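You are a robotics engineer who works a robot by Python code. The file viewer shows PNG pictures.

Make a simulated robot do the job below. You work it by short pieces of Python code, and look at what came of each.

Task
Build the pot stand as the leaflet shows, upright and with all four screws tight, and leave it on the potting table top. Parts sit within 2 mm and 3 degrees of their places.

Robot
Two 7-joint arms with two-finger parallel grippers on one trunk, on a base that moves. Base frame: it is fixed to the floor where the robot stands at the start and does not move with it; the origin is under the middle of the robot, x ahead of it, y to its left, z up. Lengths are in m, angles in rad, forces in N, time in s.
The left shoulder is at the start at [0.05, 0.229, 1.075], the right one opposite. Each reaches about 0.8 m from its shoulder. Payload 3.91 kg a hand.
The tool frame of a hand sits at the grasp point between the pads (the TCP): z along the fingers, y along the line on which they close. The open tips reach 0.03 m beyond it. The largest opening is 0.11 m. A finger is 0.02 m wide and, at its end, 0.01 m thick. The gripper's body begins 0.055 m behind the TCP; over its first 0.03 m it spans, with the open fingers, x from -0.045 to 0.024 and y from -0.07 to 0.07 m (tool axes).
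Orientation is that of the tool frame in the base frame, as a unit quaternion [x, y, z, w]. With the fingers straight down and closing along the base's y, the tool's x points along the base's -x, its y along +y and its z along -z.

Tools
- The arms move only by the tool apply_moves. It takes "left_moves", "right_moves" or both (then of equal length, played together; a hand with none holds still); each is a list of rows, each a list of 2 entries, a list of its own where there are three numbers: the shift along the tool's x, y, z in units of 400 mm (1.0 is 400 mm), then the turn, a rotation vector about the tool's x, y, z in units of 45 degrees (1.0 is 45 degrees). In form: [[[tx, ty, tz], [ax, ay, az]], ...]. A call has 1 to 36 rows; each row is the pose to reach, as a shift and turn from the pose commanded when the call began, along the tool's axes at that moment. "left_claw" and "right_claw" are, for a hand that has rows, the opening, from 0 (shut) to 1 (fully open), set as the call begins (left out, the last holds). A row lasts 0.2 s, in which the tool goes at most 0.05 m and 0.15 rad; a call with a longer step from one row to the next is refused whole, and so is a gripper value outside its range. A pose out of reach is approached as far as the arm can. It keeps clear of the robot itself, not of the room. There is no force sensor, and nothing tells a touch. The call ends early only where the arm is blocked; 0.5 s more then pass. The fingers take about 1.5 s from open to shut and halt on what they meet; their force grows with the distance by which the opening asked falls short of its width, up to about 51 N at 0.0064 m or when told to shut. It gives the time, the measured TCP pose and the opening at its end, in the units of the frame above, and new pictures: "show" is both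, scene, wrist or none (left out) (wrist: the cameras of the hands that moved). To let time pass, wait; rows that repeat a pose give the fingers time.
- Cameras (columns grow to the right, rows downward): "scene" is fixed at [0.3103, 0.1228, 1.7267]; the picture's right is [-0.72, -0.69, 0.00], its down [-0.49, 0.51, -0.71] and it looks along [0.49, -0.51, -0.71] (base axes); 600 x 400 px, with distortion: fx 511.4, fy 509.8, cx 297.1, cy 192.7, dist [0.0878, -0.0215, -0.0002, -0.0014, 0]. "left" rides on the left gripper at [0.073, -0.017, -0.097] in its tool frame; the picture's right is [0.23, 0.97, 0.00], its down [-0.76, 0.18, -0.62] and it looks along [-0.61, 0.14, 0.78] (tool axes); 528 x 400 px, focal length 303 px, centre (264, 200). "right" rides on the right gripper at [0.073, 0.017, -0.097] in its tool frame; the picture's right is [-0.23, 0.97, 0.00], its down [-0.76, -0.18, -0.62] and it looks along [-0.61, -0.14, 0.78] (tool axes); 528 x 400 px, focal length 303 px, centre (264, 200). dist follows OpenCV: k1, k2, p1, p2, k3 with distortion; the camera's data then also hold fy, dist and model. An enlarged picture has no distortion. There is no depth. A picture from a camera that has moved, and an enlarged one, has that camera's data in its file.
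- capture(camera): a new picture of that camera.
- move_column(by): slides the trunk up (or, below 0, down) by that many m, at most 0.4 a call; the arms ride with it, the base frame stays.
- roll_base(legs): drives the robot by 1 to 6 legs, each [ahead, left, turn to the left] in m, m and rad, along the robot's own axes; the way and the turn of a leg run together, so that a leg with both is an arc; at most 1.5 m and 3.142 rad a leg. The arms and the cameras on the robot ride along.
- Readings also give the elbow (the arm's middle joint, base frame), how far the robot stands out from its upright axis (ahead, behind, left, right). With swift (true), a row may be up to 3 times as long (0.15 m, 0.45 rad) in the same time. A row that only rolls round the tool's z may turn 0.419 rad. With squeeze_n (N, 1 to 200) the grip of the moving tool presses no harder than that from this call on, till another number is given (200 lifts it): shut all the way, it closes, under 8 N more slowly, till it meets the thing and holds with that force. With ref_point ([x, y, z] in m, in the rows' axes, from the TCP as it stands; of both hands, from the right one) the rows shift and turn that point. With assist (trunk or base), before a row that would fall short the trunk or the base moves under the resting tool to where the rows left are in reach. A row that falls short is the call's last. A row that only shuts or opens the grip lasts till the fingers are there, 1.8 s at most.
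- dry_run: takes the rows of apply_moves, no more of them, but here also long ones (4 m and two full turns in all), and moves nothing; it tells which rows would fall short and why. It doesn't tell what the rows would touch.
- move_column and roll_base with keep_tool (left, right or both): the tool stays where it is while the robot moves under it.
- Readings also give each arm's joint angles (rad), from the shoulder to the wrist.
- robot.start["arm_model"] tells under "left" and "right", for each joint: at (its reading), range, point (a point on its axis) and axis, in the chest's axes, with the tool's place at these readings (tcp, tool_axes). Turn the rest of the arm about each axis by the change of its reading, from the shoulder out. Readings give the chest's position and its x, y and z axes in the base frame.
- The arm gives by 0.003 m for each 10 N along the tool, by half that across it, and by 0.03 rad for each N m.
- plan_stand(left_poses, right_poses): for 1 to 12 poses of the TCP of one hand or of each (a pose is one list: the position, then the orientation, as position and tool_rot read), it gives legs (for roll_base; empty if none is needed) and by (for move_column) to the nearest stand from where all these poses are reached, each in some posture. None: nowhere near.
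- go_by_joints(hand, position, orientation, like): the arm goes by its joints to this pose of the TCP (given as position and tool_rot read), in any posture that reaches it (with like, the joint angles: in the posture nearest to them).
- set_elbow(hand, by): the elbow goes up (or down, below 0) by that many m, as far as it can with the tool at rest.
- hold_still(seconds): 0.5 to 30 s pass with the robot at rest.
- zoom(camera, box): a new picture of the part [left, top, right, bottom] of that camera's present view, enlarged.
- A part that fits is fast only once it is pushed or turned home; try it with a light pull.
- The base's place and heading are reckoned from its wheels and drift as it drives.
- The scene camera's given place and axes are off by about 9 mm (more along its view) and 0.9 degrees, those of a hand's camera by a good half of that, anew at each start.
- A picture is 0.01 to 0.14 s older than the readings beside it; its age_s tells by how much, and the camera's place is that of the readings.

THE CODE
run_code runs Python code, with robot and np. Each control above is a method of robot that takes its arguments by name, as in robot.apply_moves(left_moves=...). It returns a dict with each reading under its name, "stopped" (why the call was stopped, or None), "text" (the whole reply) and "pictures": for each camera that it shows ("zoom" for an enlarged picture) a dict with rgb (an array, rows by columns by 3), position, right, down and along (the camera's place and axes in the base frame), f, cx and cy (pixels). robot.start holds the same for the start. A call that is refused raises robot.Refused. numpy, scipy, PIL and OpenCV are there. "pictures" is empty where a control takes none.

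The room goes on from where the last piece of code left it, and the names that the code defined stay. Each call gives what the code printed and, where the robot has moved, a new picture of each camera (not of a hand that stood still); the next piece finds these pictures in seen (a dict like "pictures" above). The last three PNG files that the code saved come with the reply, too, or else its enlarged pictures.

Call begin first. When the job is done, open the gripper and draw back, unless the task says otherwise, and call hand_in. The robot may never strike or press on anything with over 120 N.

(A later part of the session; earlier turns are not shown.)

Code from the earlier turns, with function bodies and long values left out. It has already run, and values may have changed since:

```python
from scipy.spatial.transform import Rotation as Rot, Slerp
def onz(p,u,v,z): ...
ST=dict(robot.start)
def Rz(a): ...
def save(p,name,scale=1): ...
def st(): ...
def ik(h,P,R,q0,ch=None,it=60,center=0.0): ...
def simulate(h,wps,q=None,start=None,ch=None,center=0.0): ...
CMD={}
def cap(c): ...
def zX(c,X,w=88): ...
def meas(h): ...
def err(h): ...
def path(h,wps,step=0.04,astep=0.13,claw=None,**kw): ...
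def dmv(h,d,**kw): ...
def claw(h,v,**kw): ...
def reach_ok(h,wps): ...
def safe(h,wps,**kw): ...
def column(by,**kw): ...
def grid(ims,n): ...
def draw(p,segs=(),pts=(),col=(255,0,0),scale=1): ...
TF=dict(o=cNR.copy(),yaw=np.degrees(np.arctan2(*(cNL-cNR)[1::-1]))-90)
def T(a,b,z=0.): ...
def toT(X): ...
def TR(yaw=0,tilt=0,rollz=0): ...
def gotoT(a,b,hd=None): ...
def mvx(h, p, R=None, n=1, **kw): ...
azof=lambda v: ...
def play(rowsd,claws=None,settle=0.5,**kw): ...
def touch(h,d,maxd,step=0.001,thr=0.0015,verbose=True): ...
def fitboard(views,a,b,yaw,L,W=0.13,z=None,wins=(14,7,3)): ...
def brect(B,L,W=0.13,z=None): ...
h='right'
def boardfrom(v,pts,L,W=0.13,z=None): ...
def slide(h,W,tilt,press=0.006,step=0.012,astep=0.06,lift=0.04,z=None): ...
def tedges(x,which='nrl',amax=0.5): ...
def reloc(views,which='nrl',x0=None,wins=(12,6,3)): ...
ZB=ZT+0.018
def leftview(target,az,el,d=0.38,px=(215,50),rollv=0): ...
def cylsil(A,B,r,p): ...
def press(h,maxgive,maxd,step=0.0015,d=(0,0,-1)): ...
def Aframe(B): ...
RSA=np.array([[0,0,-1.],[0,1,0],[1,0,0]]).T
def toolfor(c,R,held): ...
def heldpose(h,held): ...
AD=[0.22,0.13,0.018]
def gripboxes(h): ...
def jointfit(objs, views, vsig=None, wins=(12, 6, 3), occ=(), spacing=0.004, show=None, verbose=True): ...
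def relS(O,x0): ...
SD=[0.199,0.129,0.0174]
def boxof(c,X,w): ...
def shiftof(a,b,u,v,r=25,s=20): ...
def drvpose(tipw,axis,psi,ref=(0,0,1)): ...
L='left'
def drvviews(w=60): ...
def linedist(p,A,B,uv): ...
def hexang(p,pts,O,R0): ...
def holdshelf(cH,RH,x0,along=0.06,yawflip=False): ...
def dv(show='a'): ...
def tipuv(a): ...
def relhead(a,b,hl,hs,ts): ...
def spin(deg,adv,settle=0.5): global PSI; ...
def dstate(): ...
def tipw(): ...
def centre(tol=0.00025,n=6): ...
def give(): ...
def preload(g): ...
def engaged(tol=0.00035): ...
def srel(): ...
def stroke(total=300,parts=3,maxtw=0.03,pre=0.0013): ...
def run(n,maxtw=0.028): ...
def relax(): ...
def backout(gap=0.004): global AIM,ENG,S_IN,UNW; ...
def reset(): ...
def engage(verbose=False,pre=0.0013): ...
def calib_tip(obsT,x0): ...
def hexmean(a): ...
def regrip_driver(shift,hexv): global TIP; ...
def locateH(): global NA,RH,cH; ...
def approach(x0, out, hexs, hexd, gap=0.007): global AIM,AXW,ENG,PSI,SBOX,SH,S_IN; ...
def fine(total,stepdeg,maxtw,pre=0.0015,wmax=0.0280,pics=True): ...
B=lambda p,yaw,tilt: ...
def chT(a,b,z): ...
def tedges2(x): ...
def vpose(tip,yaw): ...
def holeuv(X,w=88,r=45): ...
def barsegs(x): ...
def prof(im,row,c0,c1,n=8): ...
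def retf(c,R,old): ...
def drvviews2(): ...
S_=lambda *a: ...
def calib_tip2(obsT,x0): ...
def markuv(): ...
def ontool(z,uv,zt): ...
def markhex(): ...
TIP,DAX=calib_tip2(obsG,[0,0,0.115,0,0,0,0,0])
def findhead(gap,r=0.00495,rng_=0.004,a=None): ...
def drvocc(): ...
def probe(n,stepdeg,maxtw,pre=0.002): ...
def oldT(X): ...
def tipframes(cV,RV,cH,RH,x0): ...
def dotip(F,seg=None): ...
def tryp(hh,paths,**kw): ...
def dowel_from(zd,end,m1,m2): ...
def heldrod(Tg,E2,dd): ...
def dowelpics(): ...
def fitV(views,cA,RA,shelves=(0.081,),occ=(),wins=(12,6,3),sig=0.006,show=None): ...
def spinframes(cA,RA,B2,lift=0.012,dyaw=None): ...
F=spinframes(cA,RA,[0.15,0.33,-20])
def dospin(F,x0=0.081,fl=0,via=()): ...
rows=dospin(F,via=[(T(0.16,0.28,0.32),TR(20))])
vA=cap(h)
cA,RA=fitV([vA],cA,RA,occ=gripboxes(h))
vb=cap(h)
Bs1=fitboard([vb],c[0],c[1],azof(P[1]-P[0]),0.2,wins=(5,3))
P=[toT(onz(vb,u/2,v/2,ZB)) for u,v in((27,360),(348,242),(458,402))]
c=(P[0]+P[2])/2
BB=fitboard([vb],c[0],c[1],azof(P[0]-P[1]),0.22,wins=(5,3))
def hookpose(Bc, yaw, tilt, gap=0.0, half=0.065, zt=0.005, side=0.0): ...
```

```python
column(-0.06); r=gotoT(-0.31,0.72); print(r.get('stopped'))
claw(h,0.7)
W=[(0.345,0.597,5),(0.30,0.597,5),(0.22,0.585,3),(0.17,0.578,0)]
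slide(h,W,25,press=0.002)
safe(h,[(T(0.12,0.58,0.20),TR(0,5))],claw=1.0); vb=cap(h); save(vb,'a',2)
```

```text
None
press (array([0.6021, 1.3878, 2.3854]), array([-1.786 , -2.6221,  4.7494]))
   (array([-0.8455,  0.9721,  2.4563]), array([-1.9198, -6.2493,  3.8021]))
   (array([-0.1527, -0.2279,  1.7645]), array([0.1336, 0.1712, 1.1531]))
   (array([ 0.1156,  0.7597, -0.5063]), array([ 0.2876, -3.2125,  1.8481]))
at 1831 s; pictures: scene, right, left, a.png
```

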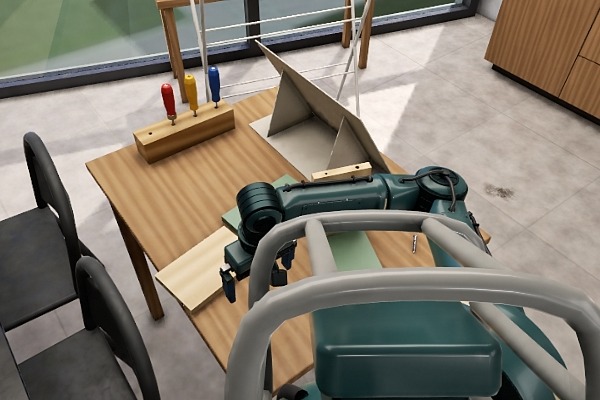

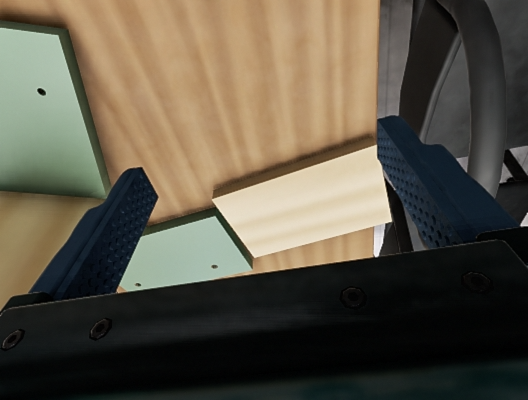

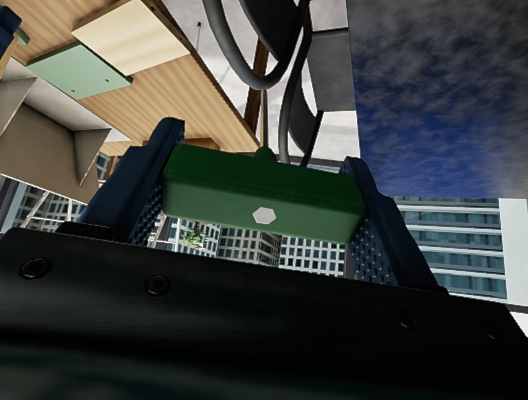

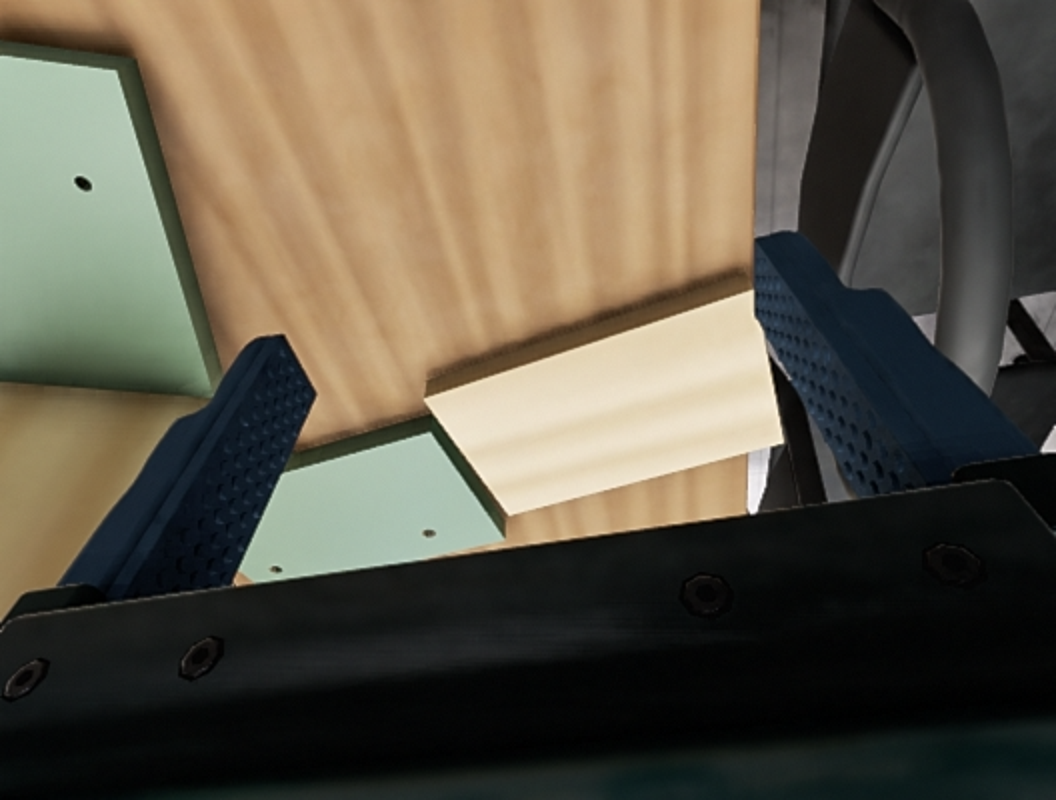

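```python
Bs1=boardfrom(vb,[(u/2,v/2) for u,v in((425,398),(753,290),(783,442),(511,516))],0.2); print(Bs1)
def dohook(B0,y0,W,tilt,openv=0.9,half=0.065):
    p0,R0=hookpose(B0,y0,tilt,0.008,half); wps=[hookpose(w[:2],w[2],w[3] if len(w)>3 else tilt,0,half) for w in W]
    ok,t=reach_ok(h,[(p0+[0,0,0.04],R0),(p0,R0)]+wps)
    if not ok: raise RuntimeError(t)
    safe(h,[(p0+[0,0,0.04],R0)],claw=openv); mvx(h,p0+[0,0,0.025],R0,step=0.02); dmv(h,[0,0,-0.025],step=0.008); print(err(h))
    off=CMD[h][0]-p0
    for p,R in wps:
        r=path(h,[(p+off,R)],step=0.01,astep=0.04); print('  ',err(h))
        if r.get('stopped'): break
    d=CMD[h][1][:,2].copy(); n=Rz(TF['yaw']+W[-1][2])@[1,0,0]; dmv(h,n*0.006); dmv(h,[0,0,0.05])
dohook(Bs1,Bs1[2]-90,[(Bs1[0]-0.03,Bs1[1],Bs1[2]-90),(0.24,0.597,8),(0.16,0.585,0,20)],30)
safe(h,[(T(0.10,0.58,0.20),TR(0,-5))],claw=1.0); vb=cap(h); save(vb,'a',2)
```

```text
fit n 96 med 0.16 inl 0.96
[ 0.3172  0.5956 99.8552]
(array([-0.4038,  1.5846, -0.7342]), array([ 0.4388,  0.1467, -0.7057]))
   (array([-0.7902,  1.593 ,  0.4389]), array([-0.2203, -1.758 ,  0.2505]))
   (array([-1.4773,  0.8818, -0.2267]), array([-2.5934, -4.004 , -0.5232]))
   (array([0.1198, 0.3178, 0.4695]), array([-4.1911, -0.7412,  2.1137]))
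at 1848 s; pictures: scene, right, a.png
```

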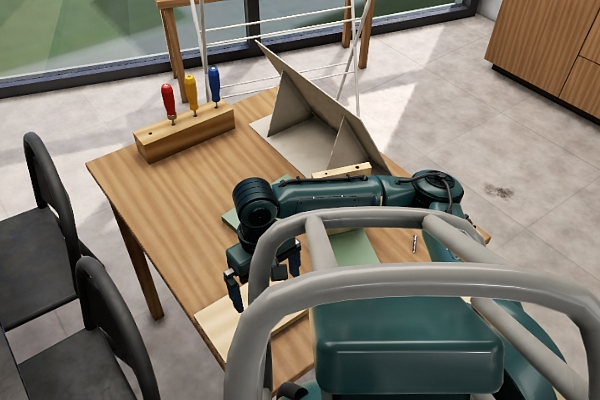

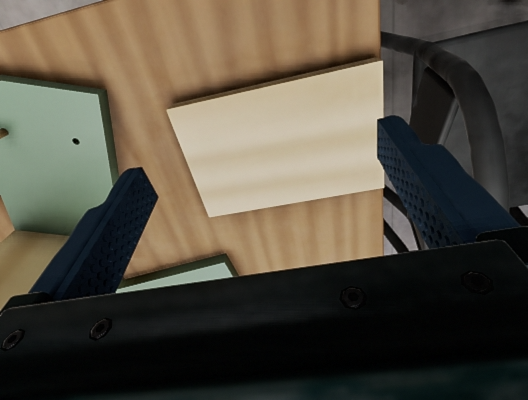

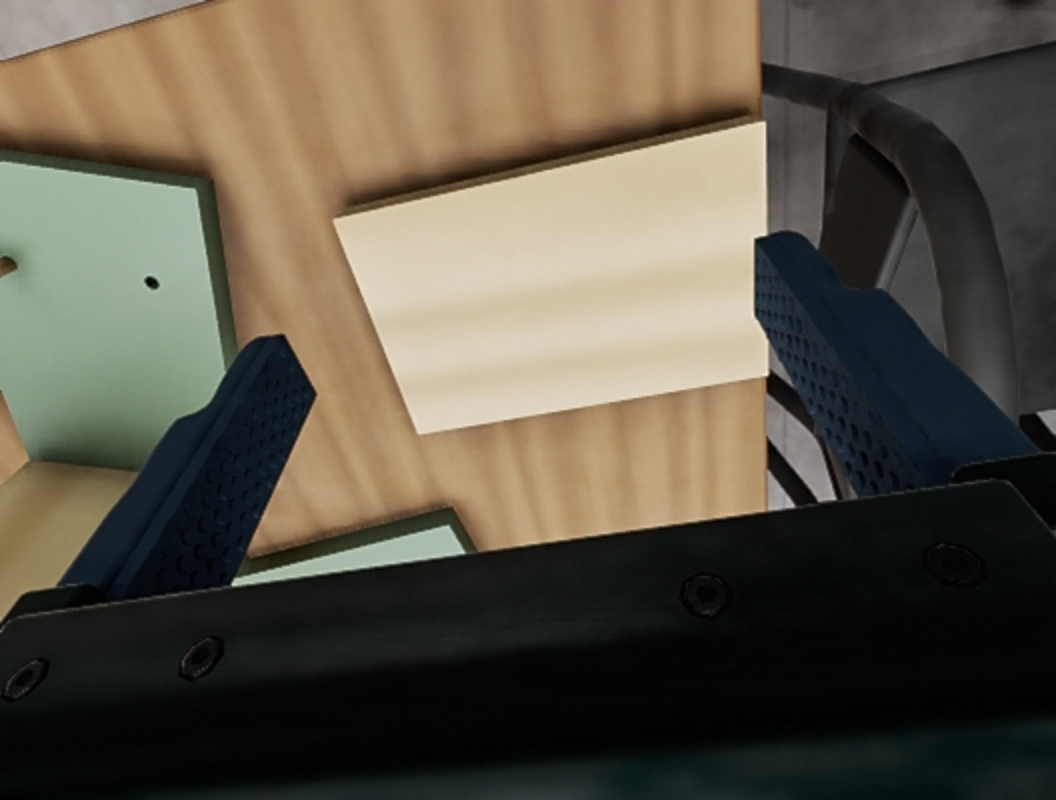

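```python
Bs1=boardfrom(vb,[(u/2,v/2) for u,v in((334,218),(765,122),(768,376),(420,434))],0.2); print(Bs1)
dmv(h,Rz(TF['yaw'])@[0.06,0,0.04]); gotoT(-0.45,0.72)
safe(h,[(T(0.08,0.55,0.25),TR(0,-15))]); v1=cap(h)
x=reloc([v1],which='nl',wins=(8,4,2.5)); Bs1=fitboard([v1],*Bs1,0.2,wins=(8,4,2.5)); print(Bs1)
save(draw(v1,tedges(x)+brect(Bs1,0.2),scale=2),'a')
```

```text
fit n 89 med 0.28 inl 0.83
[ 0.1614  0.585  90.1736]
fit n 99 med 0.46 inl 0.77
reloc shift [0.0049 0.004 ] -0.09812601308828306
fit n 81 med 0.25 inl 0.98
[ 0.1568  0.5811 90.2806]
at 1854 s; pictures: scene, right, left, a.png
```

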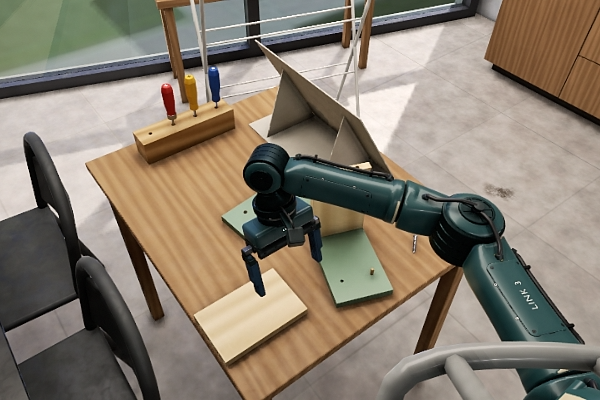

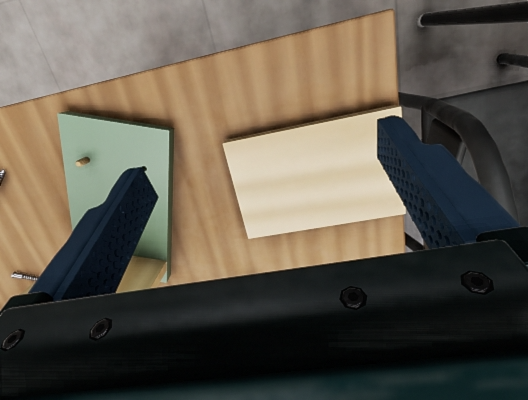

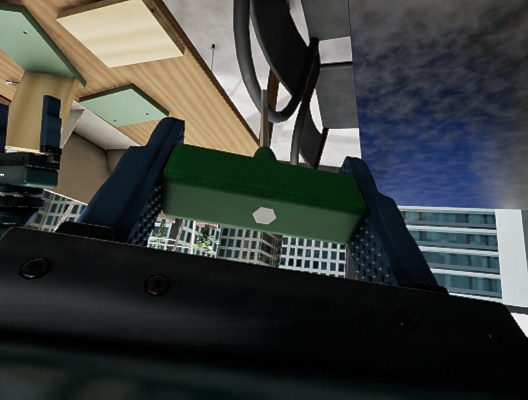

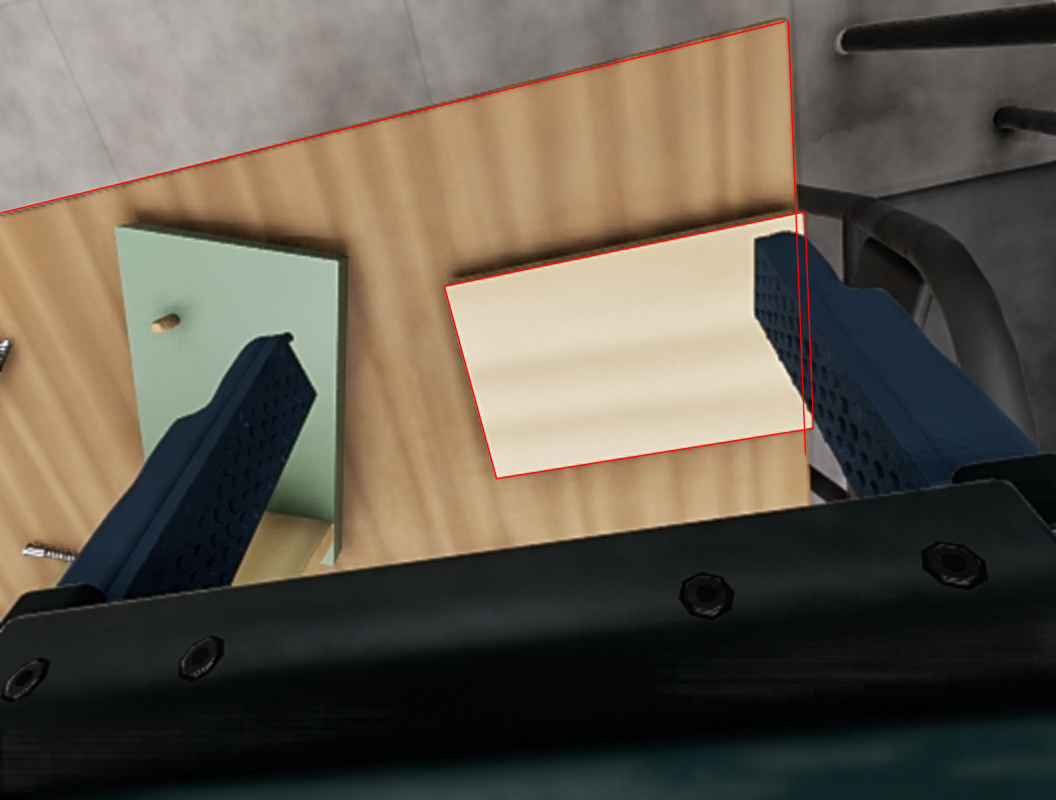

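```python
dohook(Bs1,Bs1[2]-90,[(0.12,Bs1[1]-0.002,0),(0.05,0.574,0,15),(0.018,0.572,0,15)],20)
safe(h,[(T(0.02,0.56,0.20),TR(0,-12))],claw=1.0); v1=cap(h)
Bs1=fitboard([v1],0.018,0.572,90,0.2,wins=(10,5,2.5)); print(Bs1)
save(draw(v1,tedges(x)+brect(Bs1,0.2),scale=2),'a')
```

```text
(array([ 0.4861, -0.0527,  0.1548]), array([3.1837, 3.1219, 0.8459]))
   (array([1.156 , 0.1827, 0.0501]), array([ 0.6505, -3.91  ,  2.9773]))
   (array([ 0.8409,  0.6187, -0.9477]), array([-0.2996, -1.665 ,  3.5852]))
   (array([-0.6067,  0.0291, -0.2142]), array([ 0.0876, -0.0638,  4.2692]))
fit n 88 med 0.41 inl 0.8
[ 0.0179  0.5723 90.0933]
at 1870 s; pictures: scene, right, a.png
```

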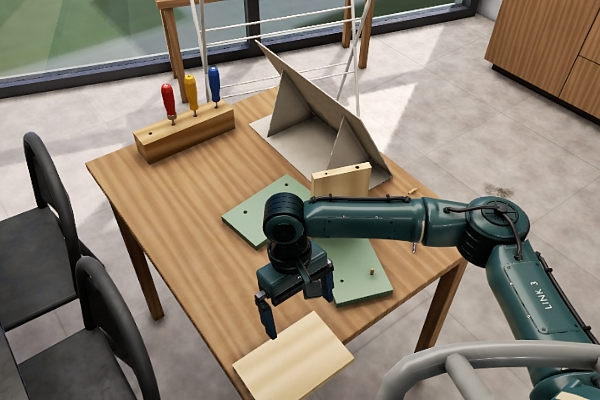

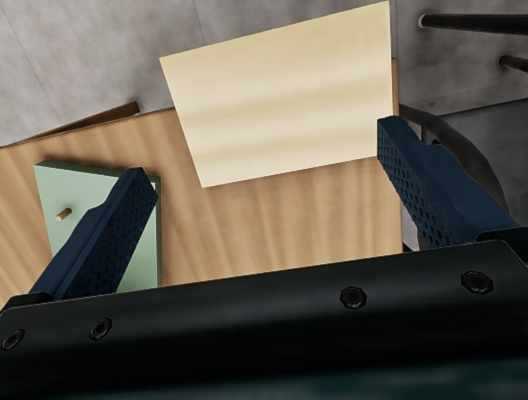

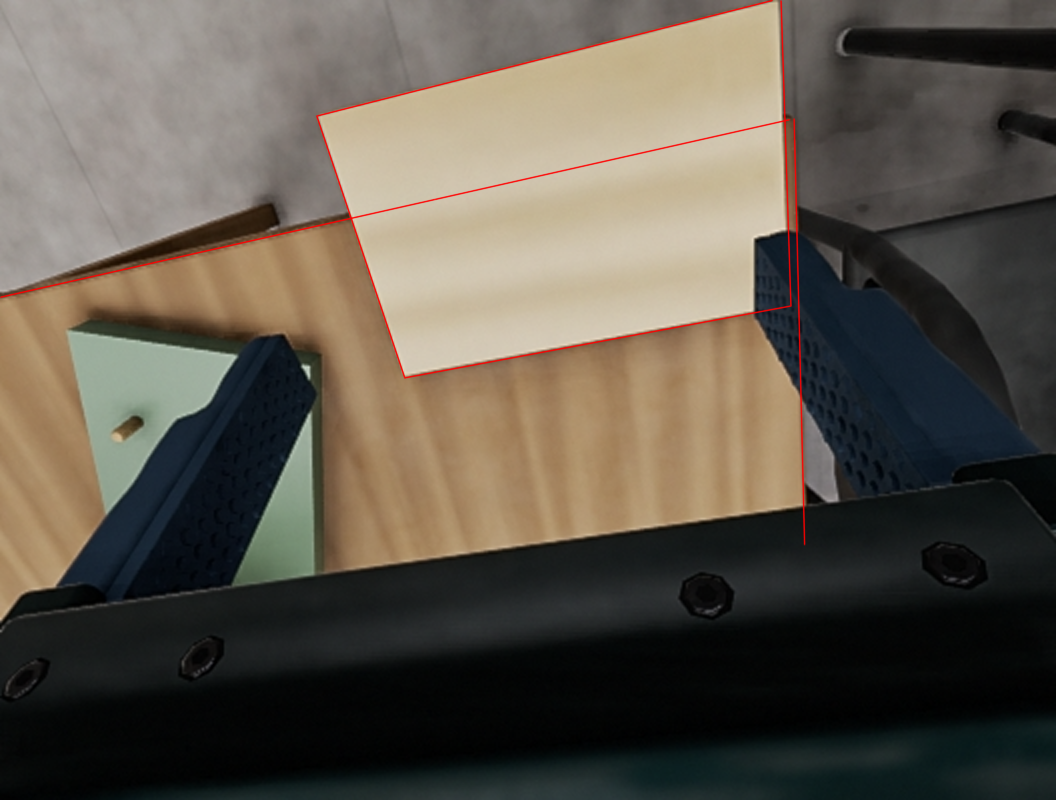

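```python
ze=zX('scene',T(0.018,0.672,0.009),70); save(draw(ze,pts=[T(0.018-0.035,0.6723,0.009),T(0.018+0.035,0.6723,0.009)],scale=2),'a')
dmv(h,Rz(TF['yaw'])@[0.08,0,0.03]); r=gotoT(-0.62,0.66); print(r.get('stopped'))
Rg=TR(25,90,-90); pg=T(-0.036,0.552,0.009); pre=pg-Rg[:,2]*0.075
paths=[[(T(-0.10,0.50,0.16),TR(10,45,-45)),(pre+[0,0,0.03],Rg),(pre,Rg),(pg,Rg)]]
for w in paths: print(reach_ok(h,w),simulate(h,w))
st()
```

```text
None
(True, 'every row is in reach') (array([ 1.0113,  0.4821, -2.0189,  1.2267, -1.1774, -0.9471,  1.0731]), np.float64(5.0156505544242506e-08), np.float64(0.30270100355522))
left [0.4125 0.2307 1.1907] [ 0.31   0.902 -0.098  0.286] 0.075 [ 1.766  1.417 -1.086  2.152  1.82  -1.518  0.29 ] [0.1746, 0.5013, 1.1859]
right [ 0.521  -0.2428  1.0097] [ 0.071  0.992  0.008 -0.104] 0.1102 [ 1.632  0.377 -1.576  1.028  1.744 -1.778  0.675] [0.2894, -0.3815, 1.1795]
base [-0.0085, -0.0096, -0.136] chest [-0.0095, -0.0098, 1.1653] out [0.649, 0.295, 0.598, 0.386] t 1873.6
at 1874 s; pictures: scene, right, left, a.png
```

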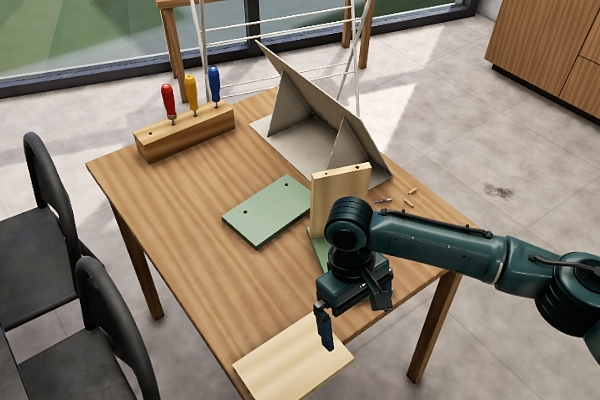

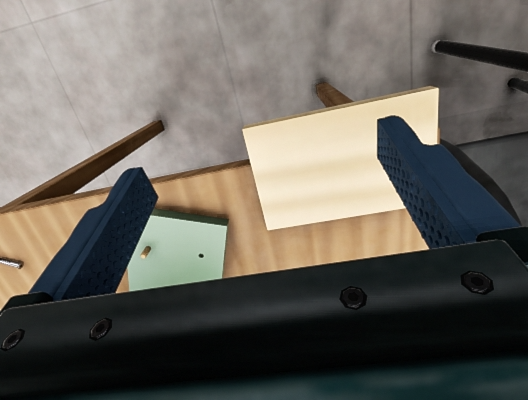

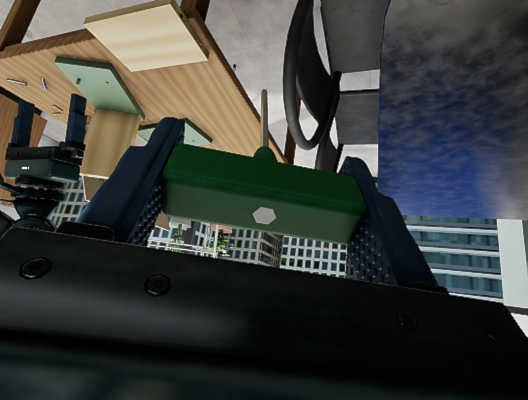

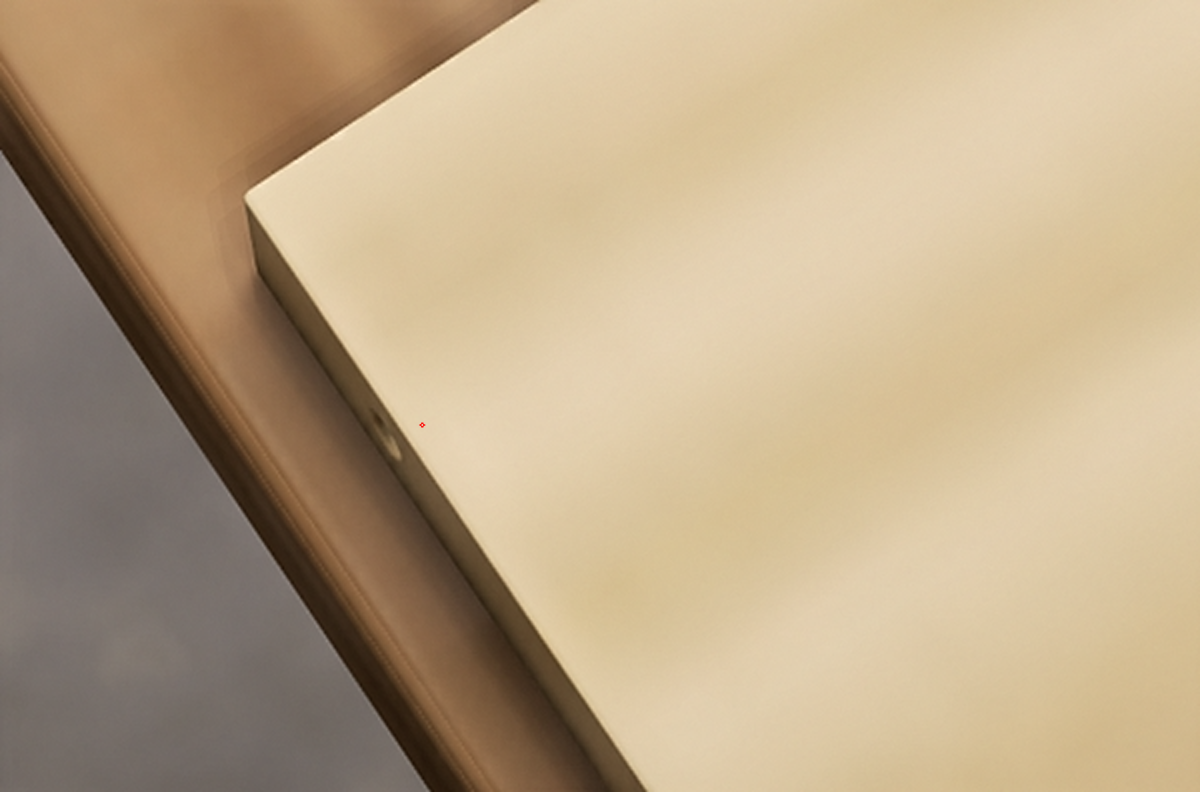

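```python
v1=cap(h); Bs1=fitboard([v1],*Bs1,0.2,wins=(8,4,2.5)); print(Bs1)
ze=zX(L,T(0.018,0.672,0.009),88); save(draw(ze,pts=[T(Bs1[0]-0.035,Bs1[1]+0.1,0.009)],scale=2),'a')
pg=T(Bs1[0]-0.054,Bs1[1]-0.02,0.009); pre=pg-Rg[:,2]*0.075
safe(h,[(T(-0.10,0.50,0.16),TR(10,45,-45)),(pre+[0,0,0.03],Rg)],claw=0.45); mvx(h,pre,Rg)
```

```text
fit n 81 med 0.16 inl 0.85
[ 0.018   0.5717 90.0014]
at 1881 s; pictures: scene, right, a.png
```

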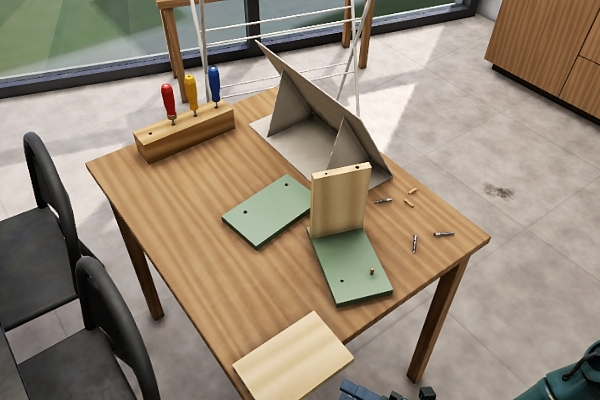

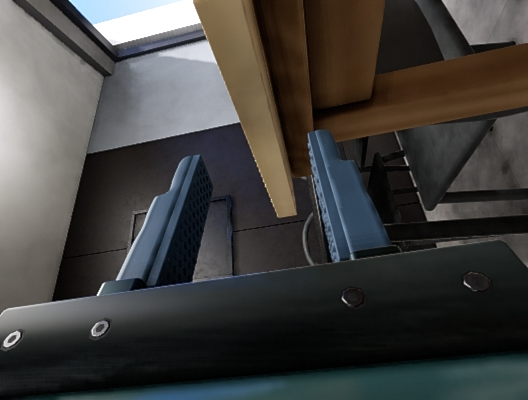

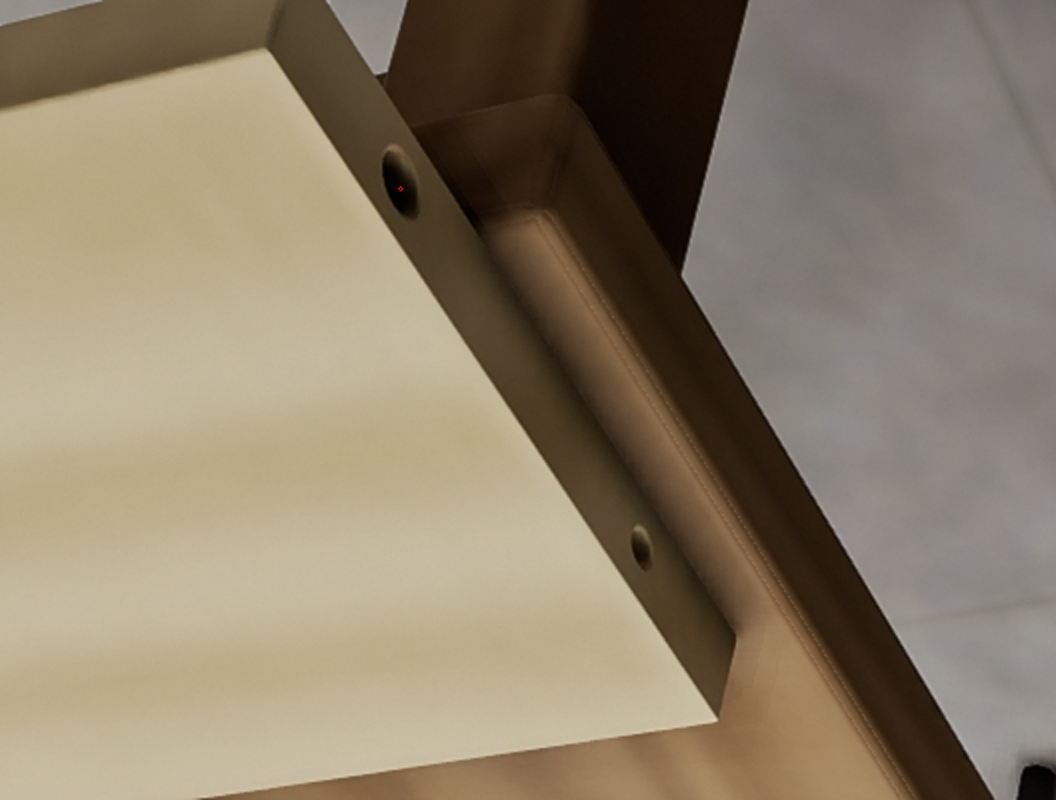

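```python
print(RSA)
mvx(h,pg-Rg[:,2]*0.02,Rg,step=0.015); mvx(h,pg,Rg,step=0.008); print(meas(h)[0]-pg)
w=claw(h,0,squeeze_n=200); print(w,err(h))
Q=Rz(TF['yaw']+Bs1[2]); RS=np.array([Q[:,0],-Q[:,1],[0,0,-1]]).T; cS=T(Bs1[0],Bs1[1],0.009)
pm,Rm=meas(h); HELD=(Rm.T@(cS-pm),Rm.T@RS); HELD[0][1]=0; print(HELD)
dmv(h,[0,0,0.02],step=0.005); print(err(h)); dmv(h,[0,0,0.10],step=0.02)
c,R=heldpose(h,HELD); vs=[cap(L),cap(h),zX('scene',c,220)]
O,V=jointfit([dict(c=c,R=R,dims=SD,sig=[0.003]*3+[0.02]*3)],vs,occ=gripboxes(h)+drvocc(),show='a',wins=(8,4,2.5))
print((O[0][0]-c)*1000,np.degrees(Rot.from_matrix(O[0][1]@R.T).as_rotvec()))
```

```text
[[ 0.  0.  1.]
 [ 0.  1.  0.]
 [-1.  0.  0.]]
[ 0.0001  0.0007 -0.0008]
0.0177 (array([ 0.5457, -0.3907,  0.0409]), array([-0.0152,  3.4861,  0.8542]))
(array([0.005 , 0.    , 0.0571]), array([[-0.908 ,  0.4189,  0.0002],
       [-0.0002, -0.001 ,  1.    ],
       [ 0.4189,  0.908 ,  0.001 ]]))
(array([ 1.0809, -0.1053,  0.3333]), array([-2.037 ,  8.4097, -0.0696]))
joint n 434 med 0.17 inl 0.95
[-0.2675  0.3024 -0.1083] [-0.2552 -0.4269 -0.2291]
at 1891 s; pictures: scene, right, a.png
```

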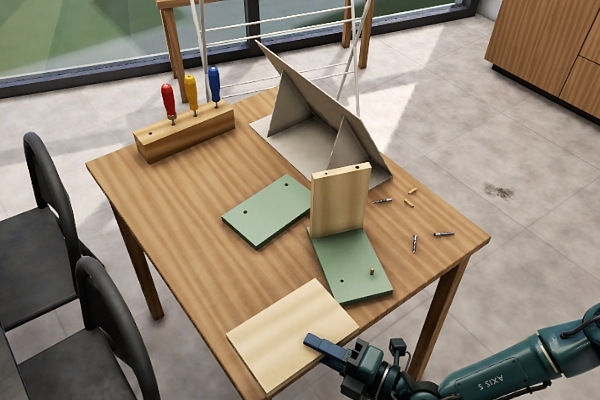

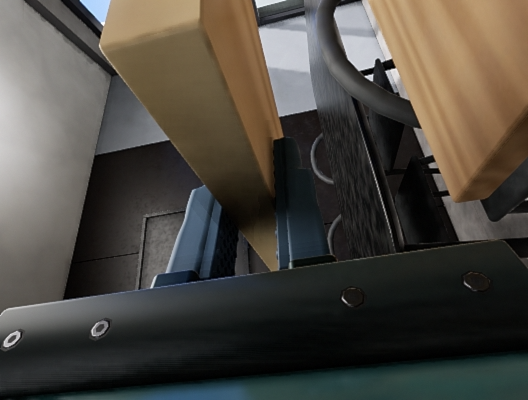

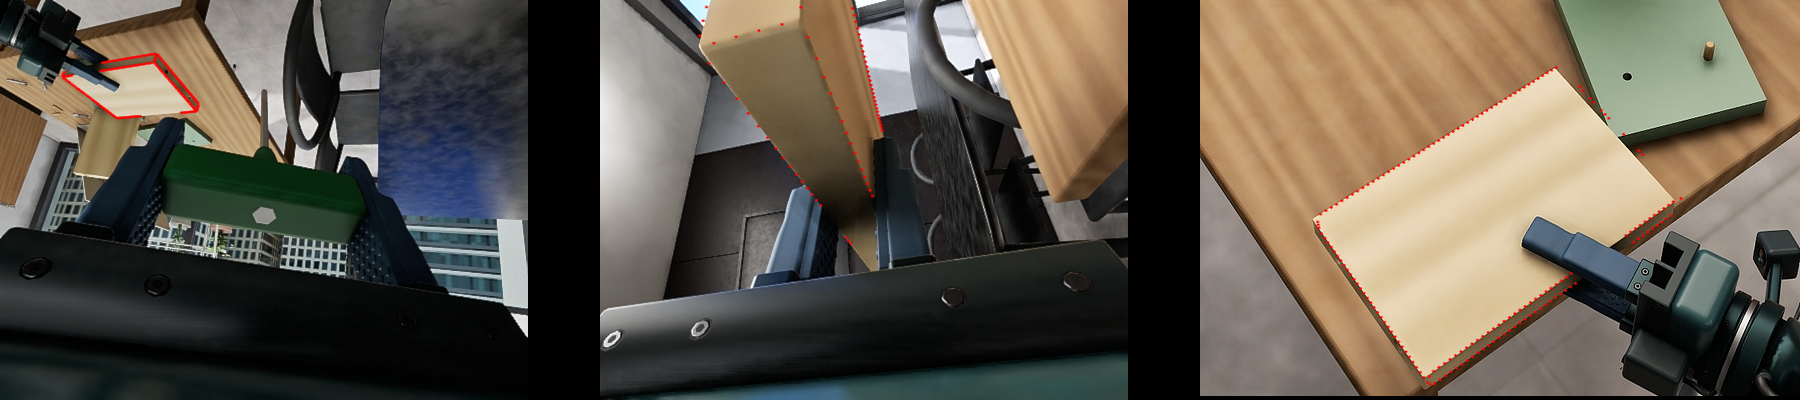

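```python
def vshelf(c,psi): return toolfor(np.array(c),Rz(TF['yaw']+psi)@RSA,HELD)
w=[(CMD[h][0]+[0,0,0.08],None),vshelf(T(-0.06,0.52,0.25),-65)]
print(reach_ok(h,w),simulate(h,w)); safe(h,w,astep=0.08)
gotoT(-0.60,0.36); gotoT(-0.48,0.34)
cA,RA=Aframe([0.149,0.327,-20.2])
tg=toolfor(cA+RA@[-0.059,0,0.1+0.018+0.02],RA@RSA,HELD)
w=[(tg[0]+[0,0,0.05],tg[1]),tg]; print(reach_ok(h,w),simulate(h,w))
for az,el,d in((-95,35,0.42),(-80,35,0.42),(-70,30,0.42),(-105,35,0.42)):
    p,R=leftview(cA+RA@[-0.059,-0.01,0.02],az,el,d); w2=[(p+[0,0,0.08],R),(p,R)]
    print(az,el,d,np.round(toT(p),3),np.round(toT(p+R@TIP),3),reach_ok(L,w2)[1][:80],np.round(simulate(L,w2)[0],2))
```

```text
(True, 'every row is in reach') (array([ 2.3011,  0.8405, -2.5656,  2.2342,  0.0703, -0.6083, -1.1435]), np.float64(0.004979850303495403), np.float64(0.0))
(True, 'every row is in reach') (array([ 1.6491,  0.65  , -2.1078,  1.5578,  0.1861,  0.3016, -1.8284]), np.float64(5.844717666826623e-08), np.float64(0.35010785800122557))
-95 35 0.42 [0.129 0.56  0.258] [0.137 0.483 0.172] every row is in reach [ 1.42  0.62 -1.17  0.92  1.98 -1.47 -1.47]
-80 35 0.42 [0.07  0.563 0.258] [0.097 0.49  0.172] every row is in reach [ 1.35  0.94 -1.2   1.5   1.91 -1.18 -1.02]
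-70 30 0.42 [0.025 0.573 0.238] [0.067 0.499 0.159] every row is in reach [ 1.28  1.16 -1.26  1.8   1.89 -0.9  -0.83]
-105 35 0.42 [0.167 0.55  0.258] [0.161 0.473 0.172] left hand would fall short: row 1, 2 (row 1: the arm is stretched; short by 0.01 [ 1.59  0.18 -1.19  0.03  1.92 -1.75 -1.99]
at 1903 s; pictures: scene, right, left
```

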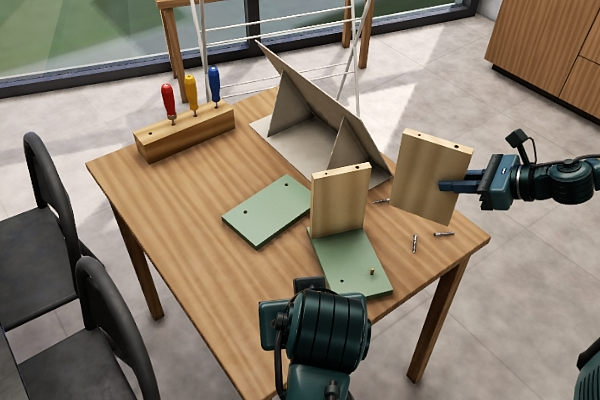

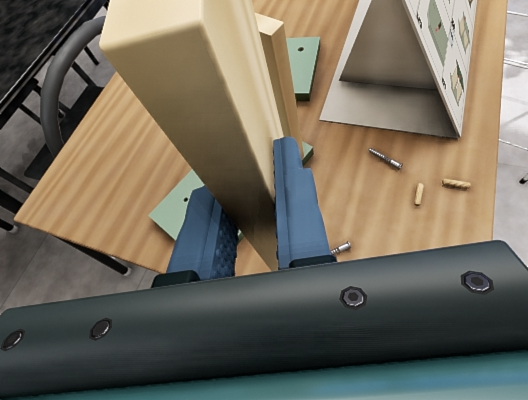

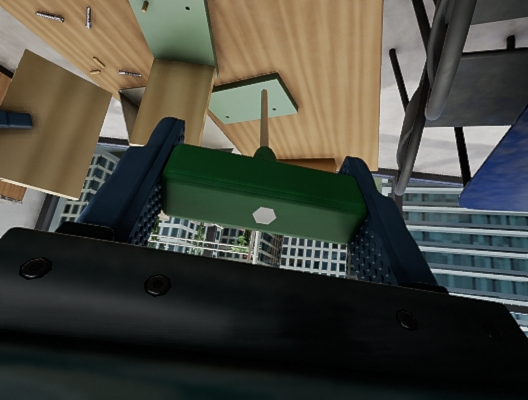

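```python
p,R=leftview(cA+RA@[-0.059,-0.01,0.02],-88,30,0.45); safe(L,[(p+[0,0,0.08],R),(p,R)])
vs=[cap(L),zX(L,cA,200)]; cA,RA=fitV(vs,cA,RA,occ=drvocc(),wins=(14,7,3))
DW=cA+RA@[-0.059,-0.035,0.018]; zl=zX(L,DW,50); zs=zX('scene',DW,40)
save(grid([draw(zl,cylsil(DW,DW-[0,0,0.018],0.004,zl),[DW]),draw(zs,cylsil(DW,DW-[0,0,0.018],0.004,zs),[DW])],2),'b',1.3)
tg=toolfor(cA+RA@[-0.059,0,0.1+0.018+0.02],RA@RSA,HELD)
safe(h,[(tg[0]+[0,0,0.05],tg[1])],astep=0.08); mvx(h,*tg,step=0.02)
```

```text
joint n 291 med 0.16 inl 0.95
A at [0.147  0.3293 0.018 ] -19.956366405889092
at 1913 s; pictures: scene, right, left, b.png
```

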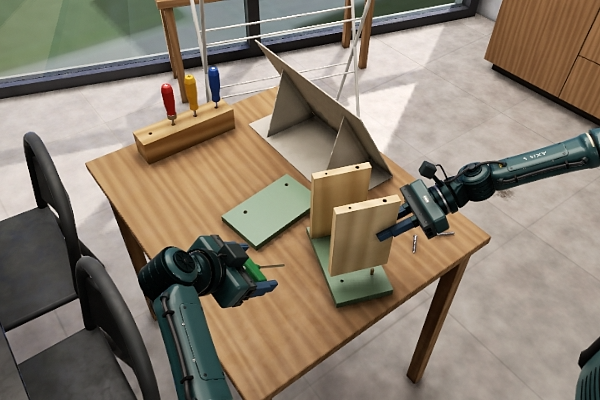

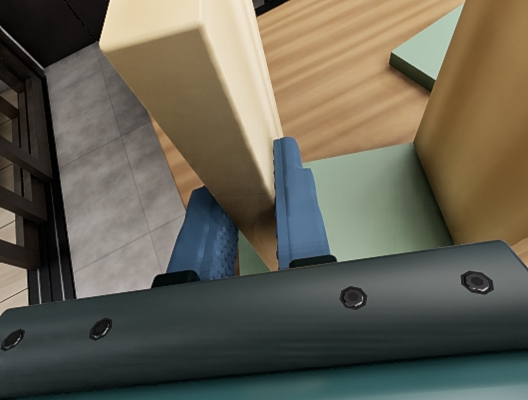

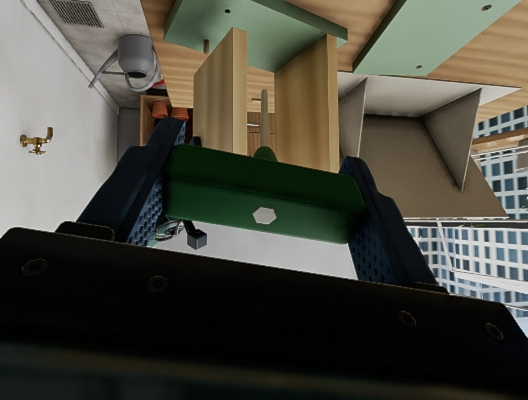

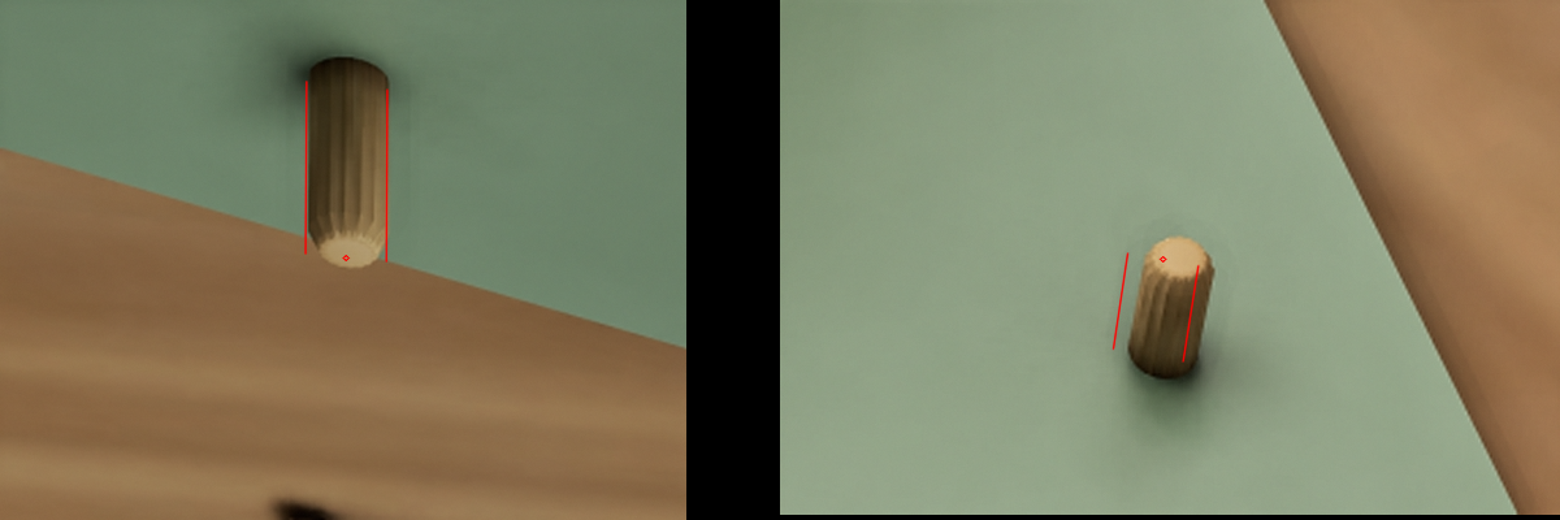

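```python
def shelfcheck2(x0,others=(0.081,),show='a',held=True,cR=None):
    X=cA+RA@[x0,0,0.02]
    vs=[zX(L,X,130),zX('scene',X,110),zX('scene',X+[0,0,0.08],200),cap(L)]
    c,R=heldpose(h,HELD) if cR is None else cR
    occ=gripboxes(h)+drvocc()+[(cA+RA@[x,0,0.1],RA@RSA,[0.2,0.134,0.022]) for x in others]
    O,V=jointfit([dict(c=cA-[0,0,0.009],R=RA,dims=AD,sig=[0]*6),dict(c=c,R=R,dims=SD,sig=[0.003]*3+[0.01]*3)],vs,occ=occ,show=show,wins=(10,5,2.5))
    return (*relS(O,x0),O[1])
dmv(h,[0,0,-0.016],step=0.005)
dh,rv,o=shelfcheck2(-0.059)
```

```text
joint n 1163 med 0.31 inl 0.95
hole offset (A axes, mm) [ 0.154   1.0637 21.3157] rot deg [ 0.222  -0.7639 -0.325 ]
at 1915 s; pictures: scene, right, a.png
```

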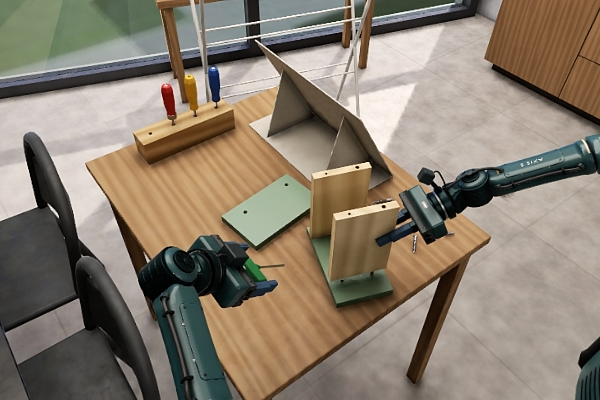

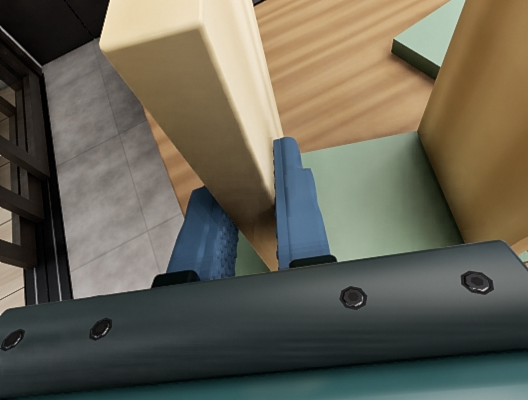

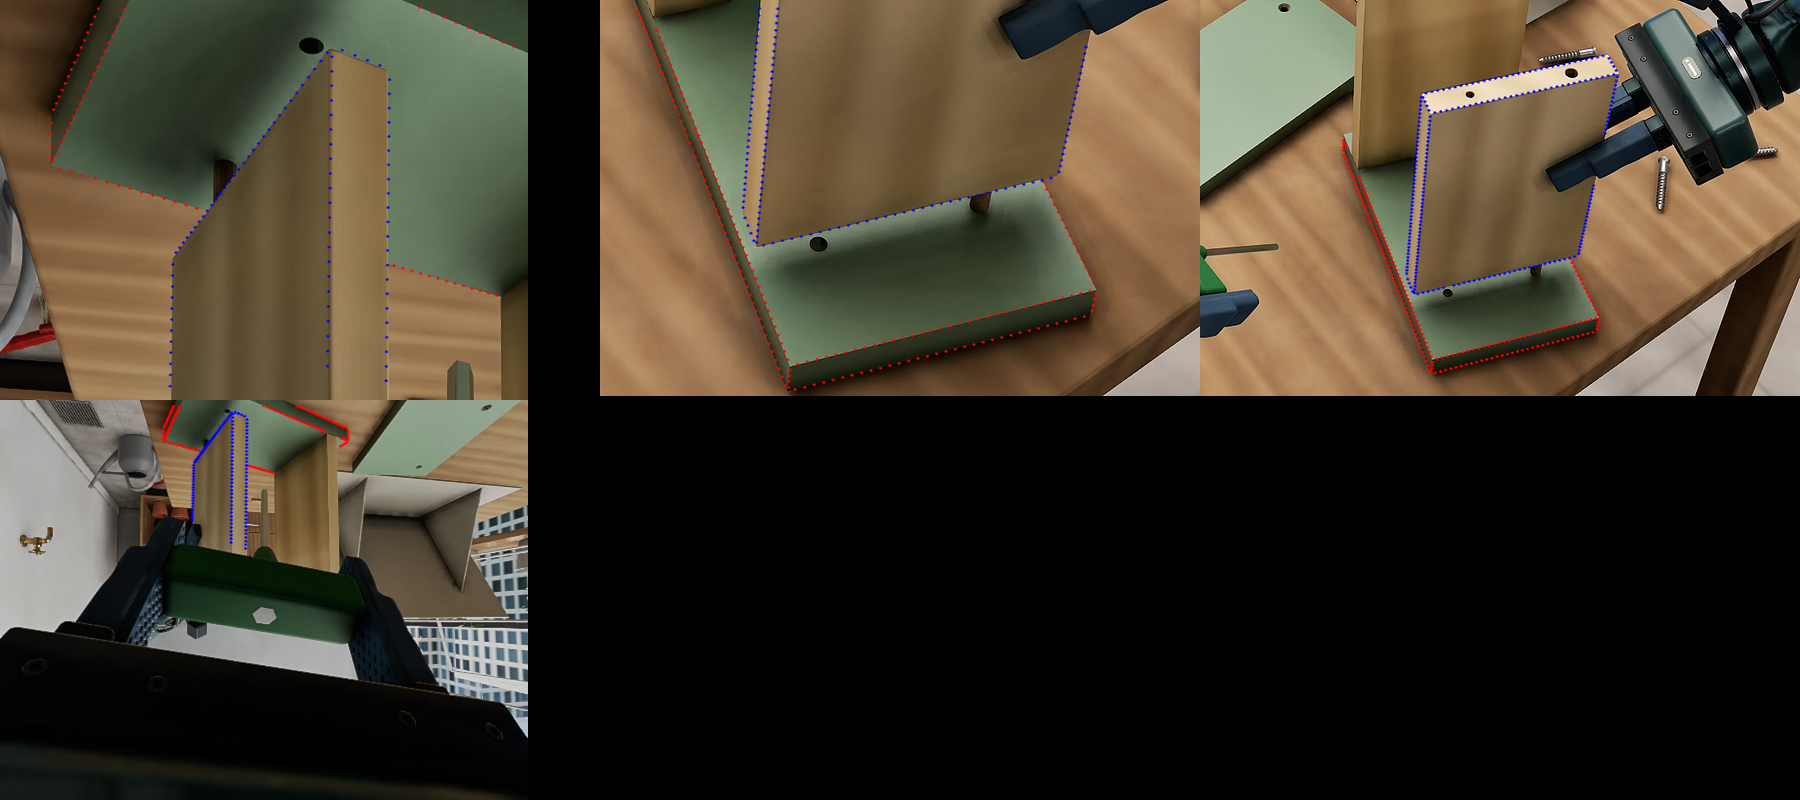

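```python
def correct(dh,rv,pivot,dz=0.0,gain=1.0):
    Q=Rot.from_rotvec(-rv*gain).as_matrix(); p,R=CMD[h]; d=-dh*gain; d[2]=dz
    return path(h,[(pivot+Q@(p-pivot)+d,Q@R)],step=0.003)
DW=cA+RA@[-0.059,-0.035,0.021]
for i in range(4):
    correct(dh,rv,DW,dz=0.020-dh[2],gain=0.9); dh,rv,o=shelfcheck2(-0.059,show=None)
    if np.linalg.norm(dh[:2])<0.0004 and np.linalg.norm(rv)<0.006: break
log=press(h,0.003,0.010,step=0.001); print(err(h))
dh,rv,o=shelfcheck2(-0.059)
```

```text
joint n 1164 med 0.3 inl 0.95
hole offset (A axes, mm) [ 0.1184 -0.3066 20.2043] rot deg [ 0.0628 -0.257   0.161 ]
travel,give [(1.1, -0.1), (1.4, 0.6), (3.3, -0.3), (3.5, 0.5), (5.7, -0.7), (6.3, -0.3), (6.7, 0.3), (7.4, 0.6), (7.4, 1.6), (7.9, 2.1)]
(array([-1.2295, -0.492 ,  2.8965]), array([-2.7928, -3.0994,  0.3259]))
joint n 1172 med 0.31 inl 0.93
hole offset (A axes, mm) [ 0.4356 -0.23   12.7781] rot deg [ 0.0088 -0.236   0.0998]
at 1925 s; pictures: scene, right, a.png
```

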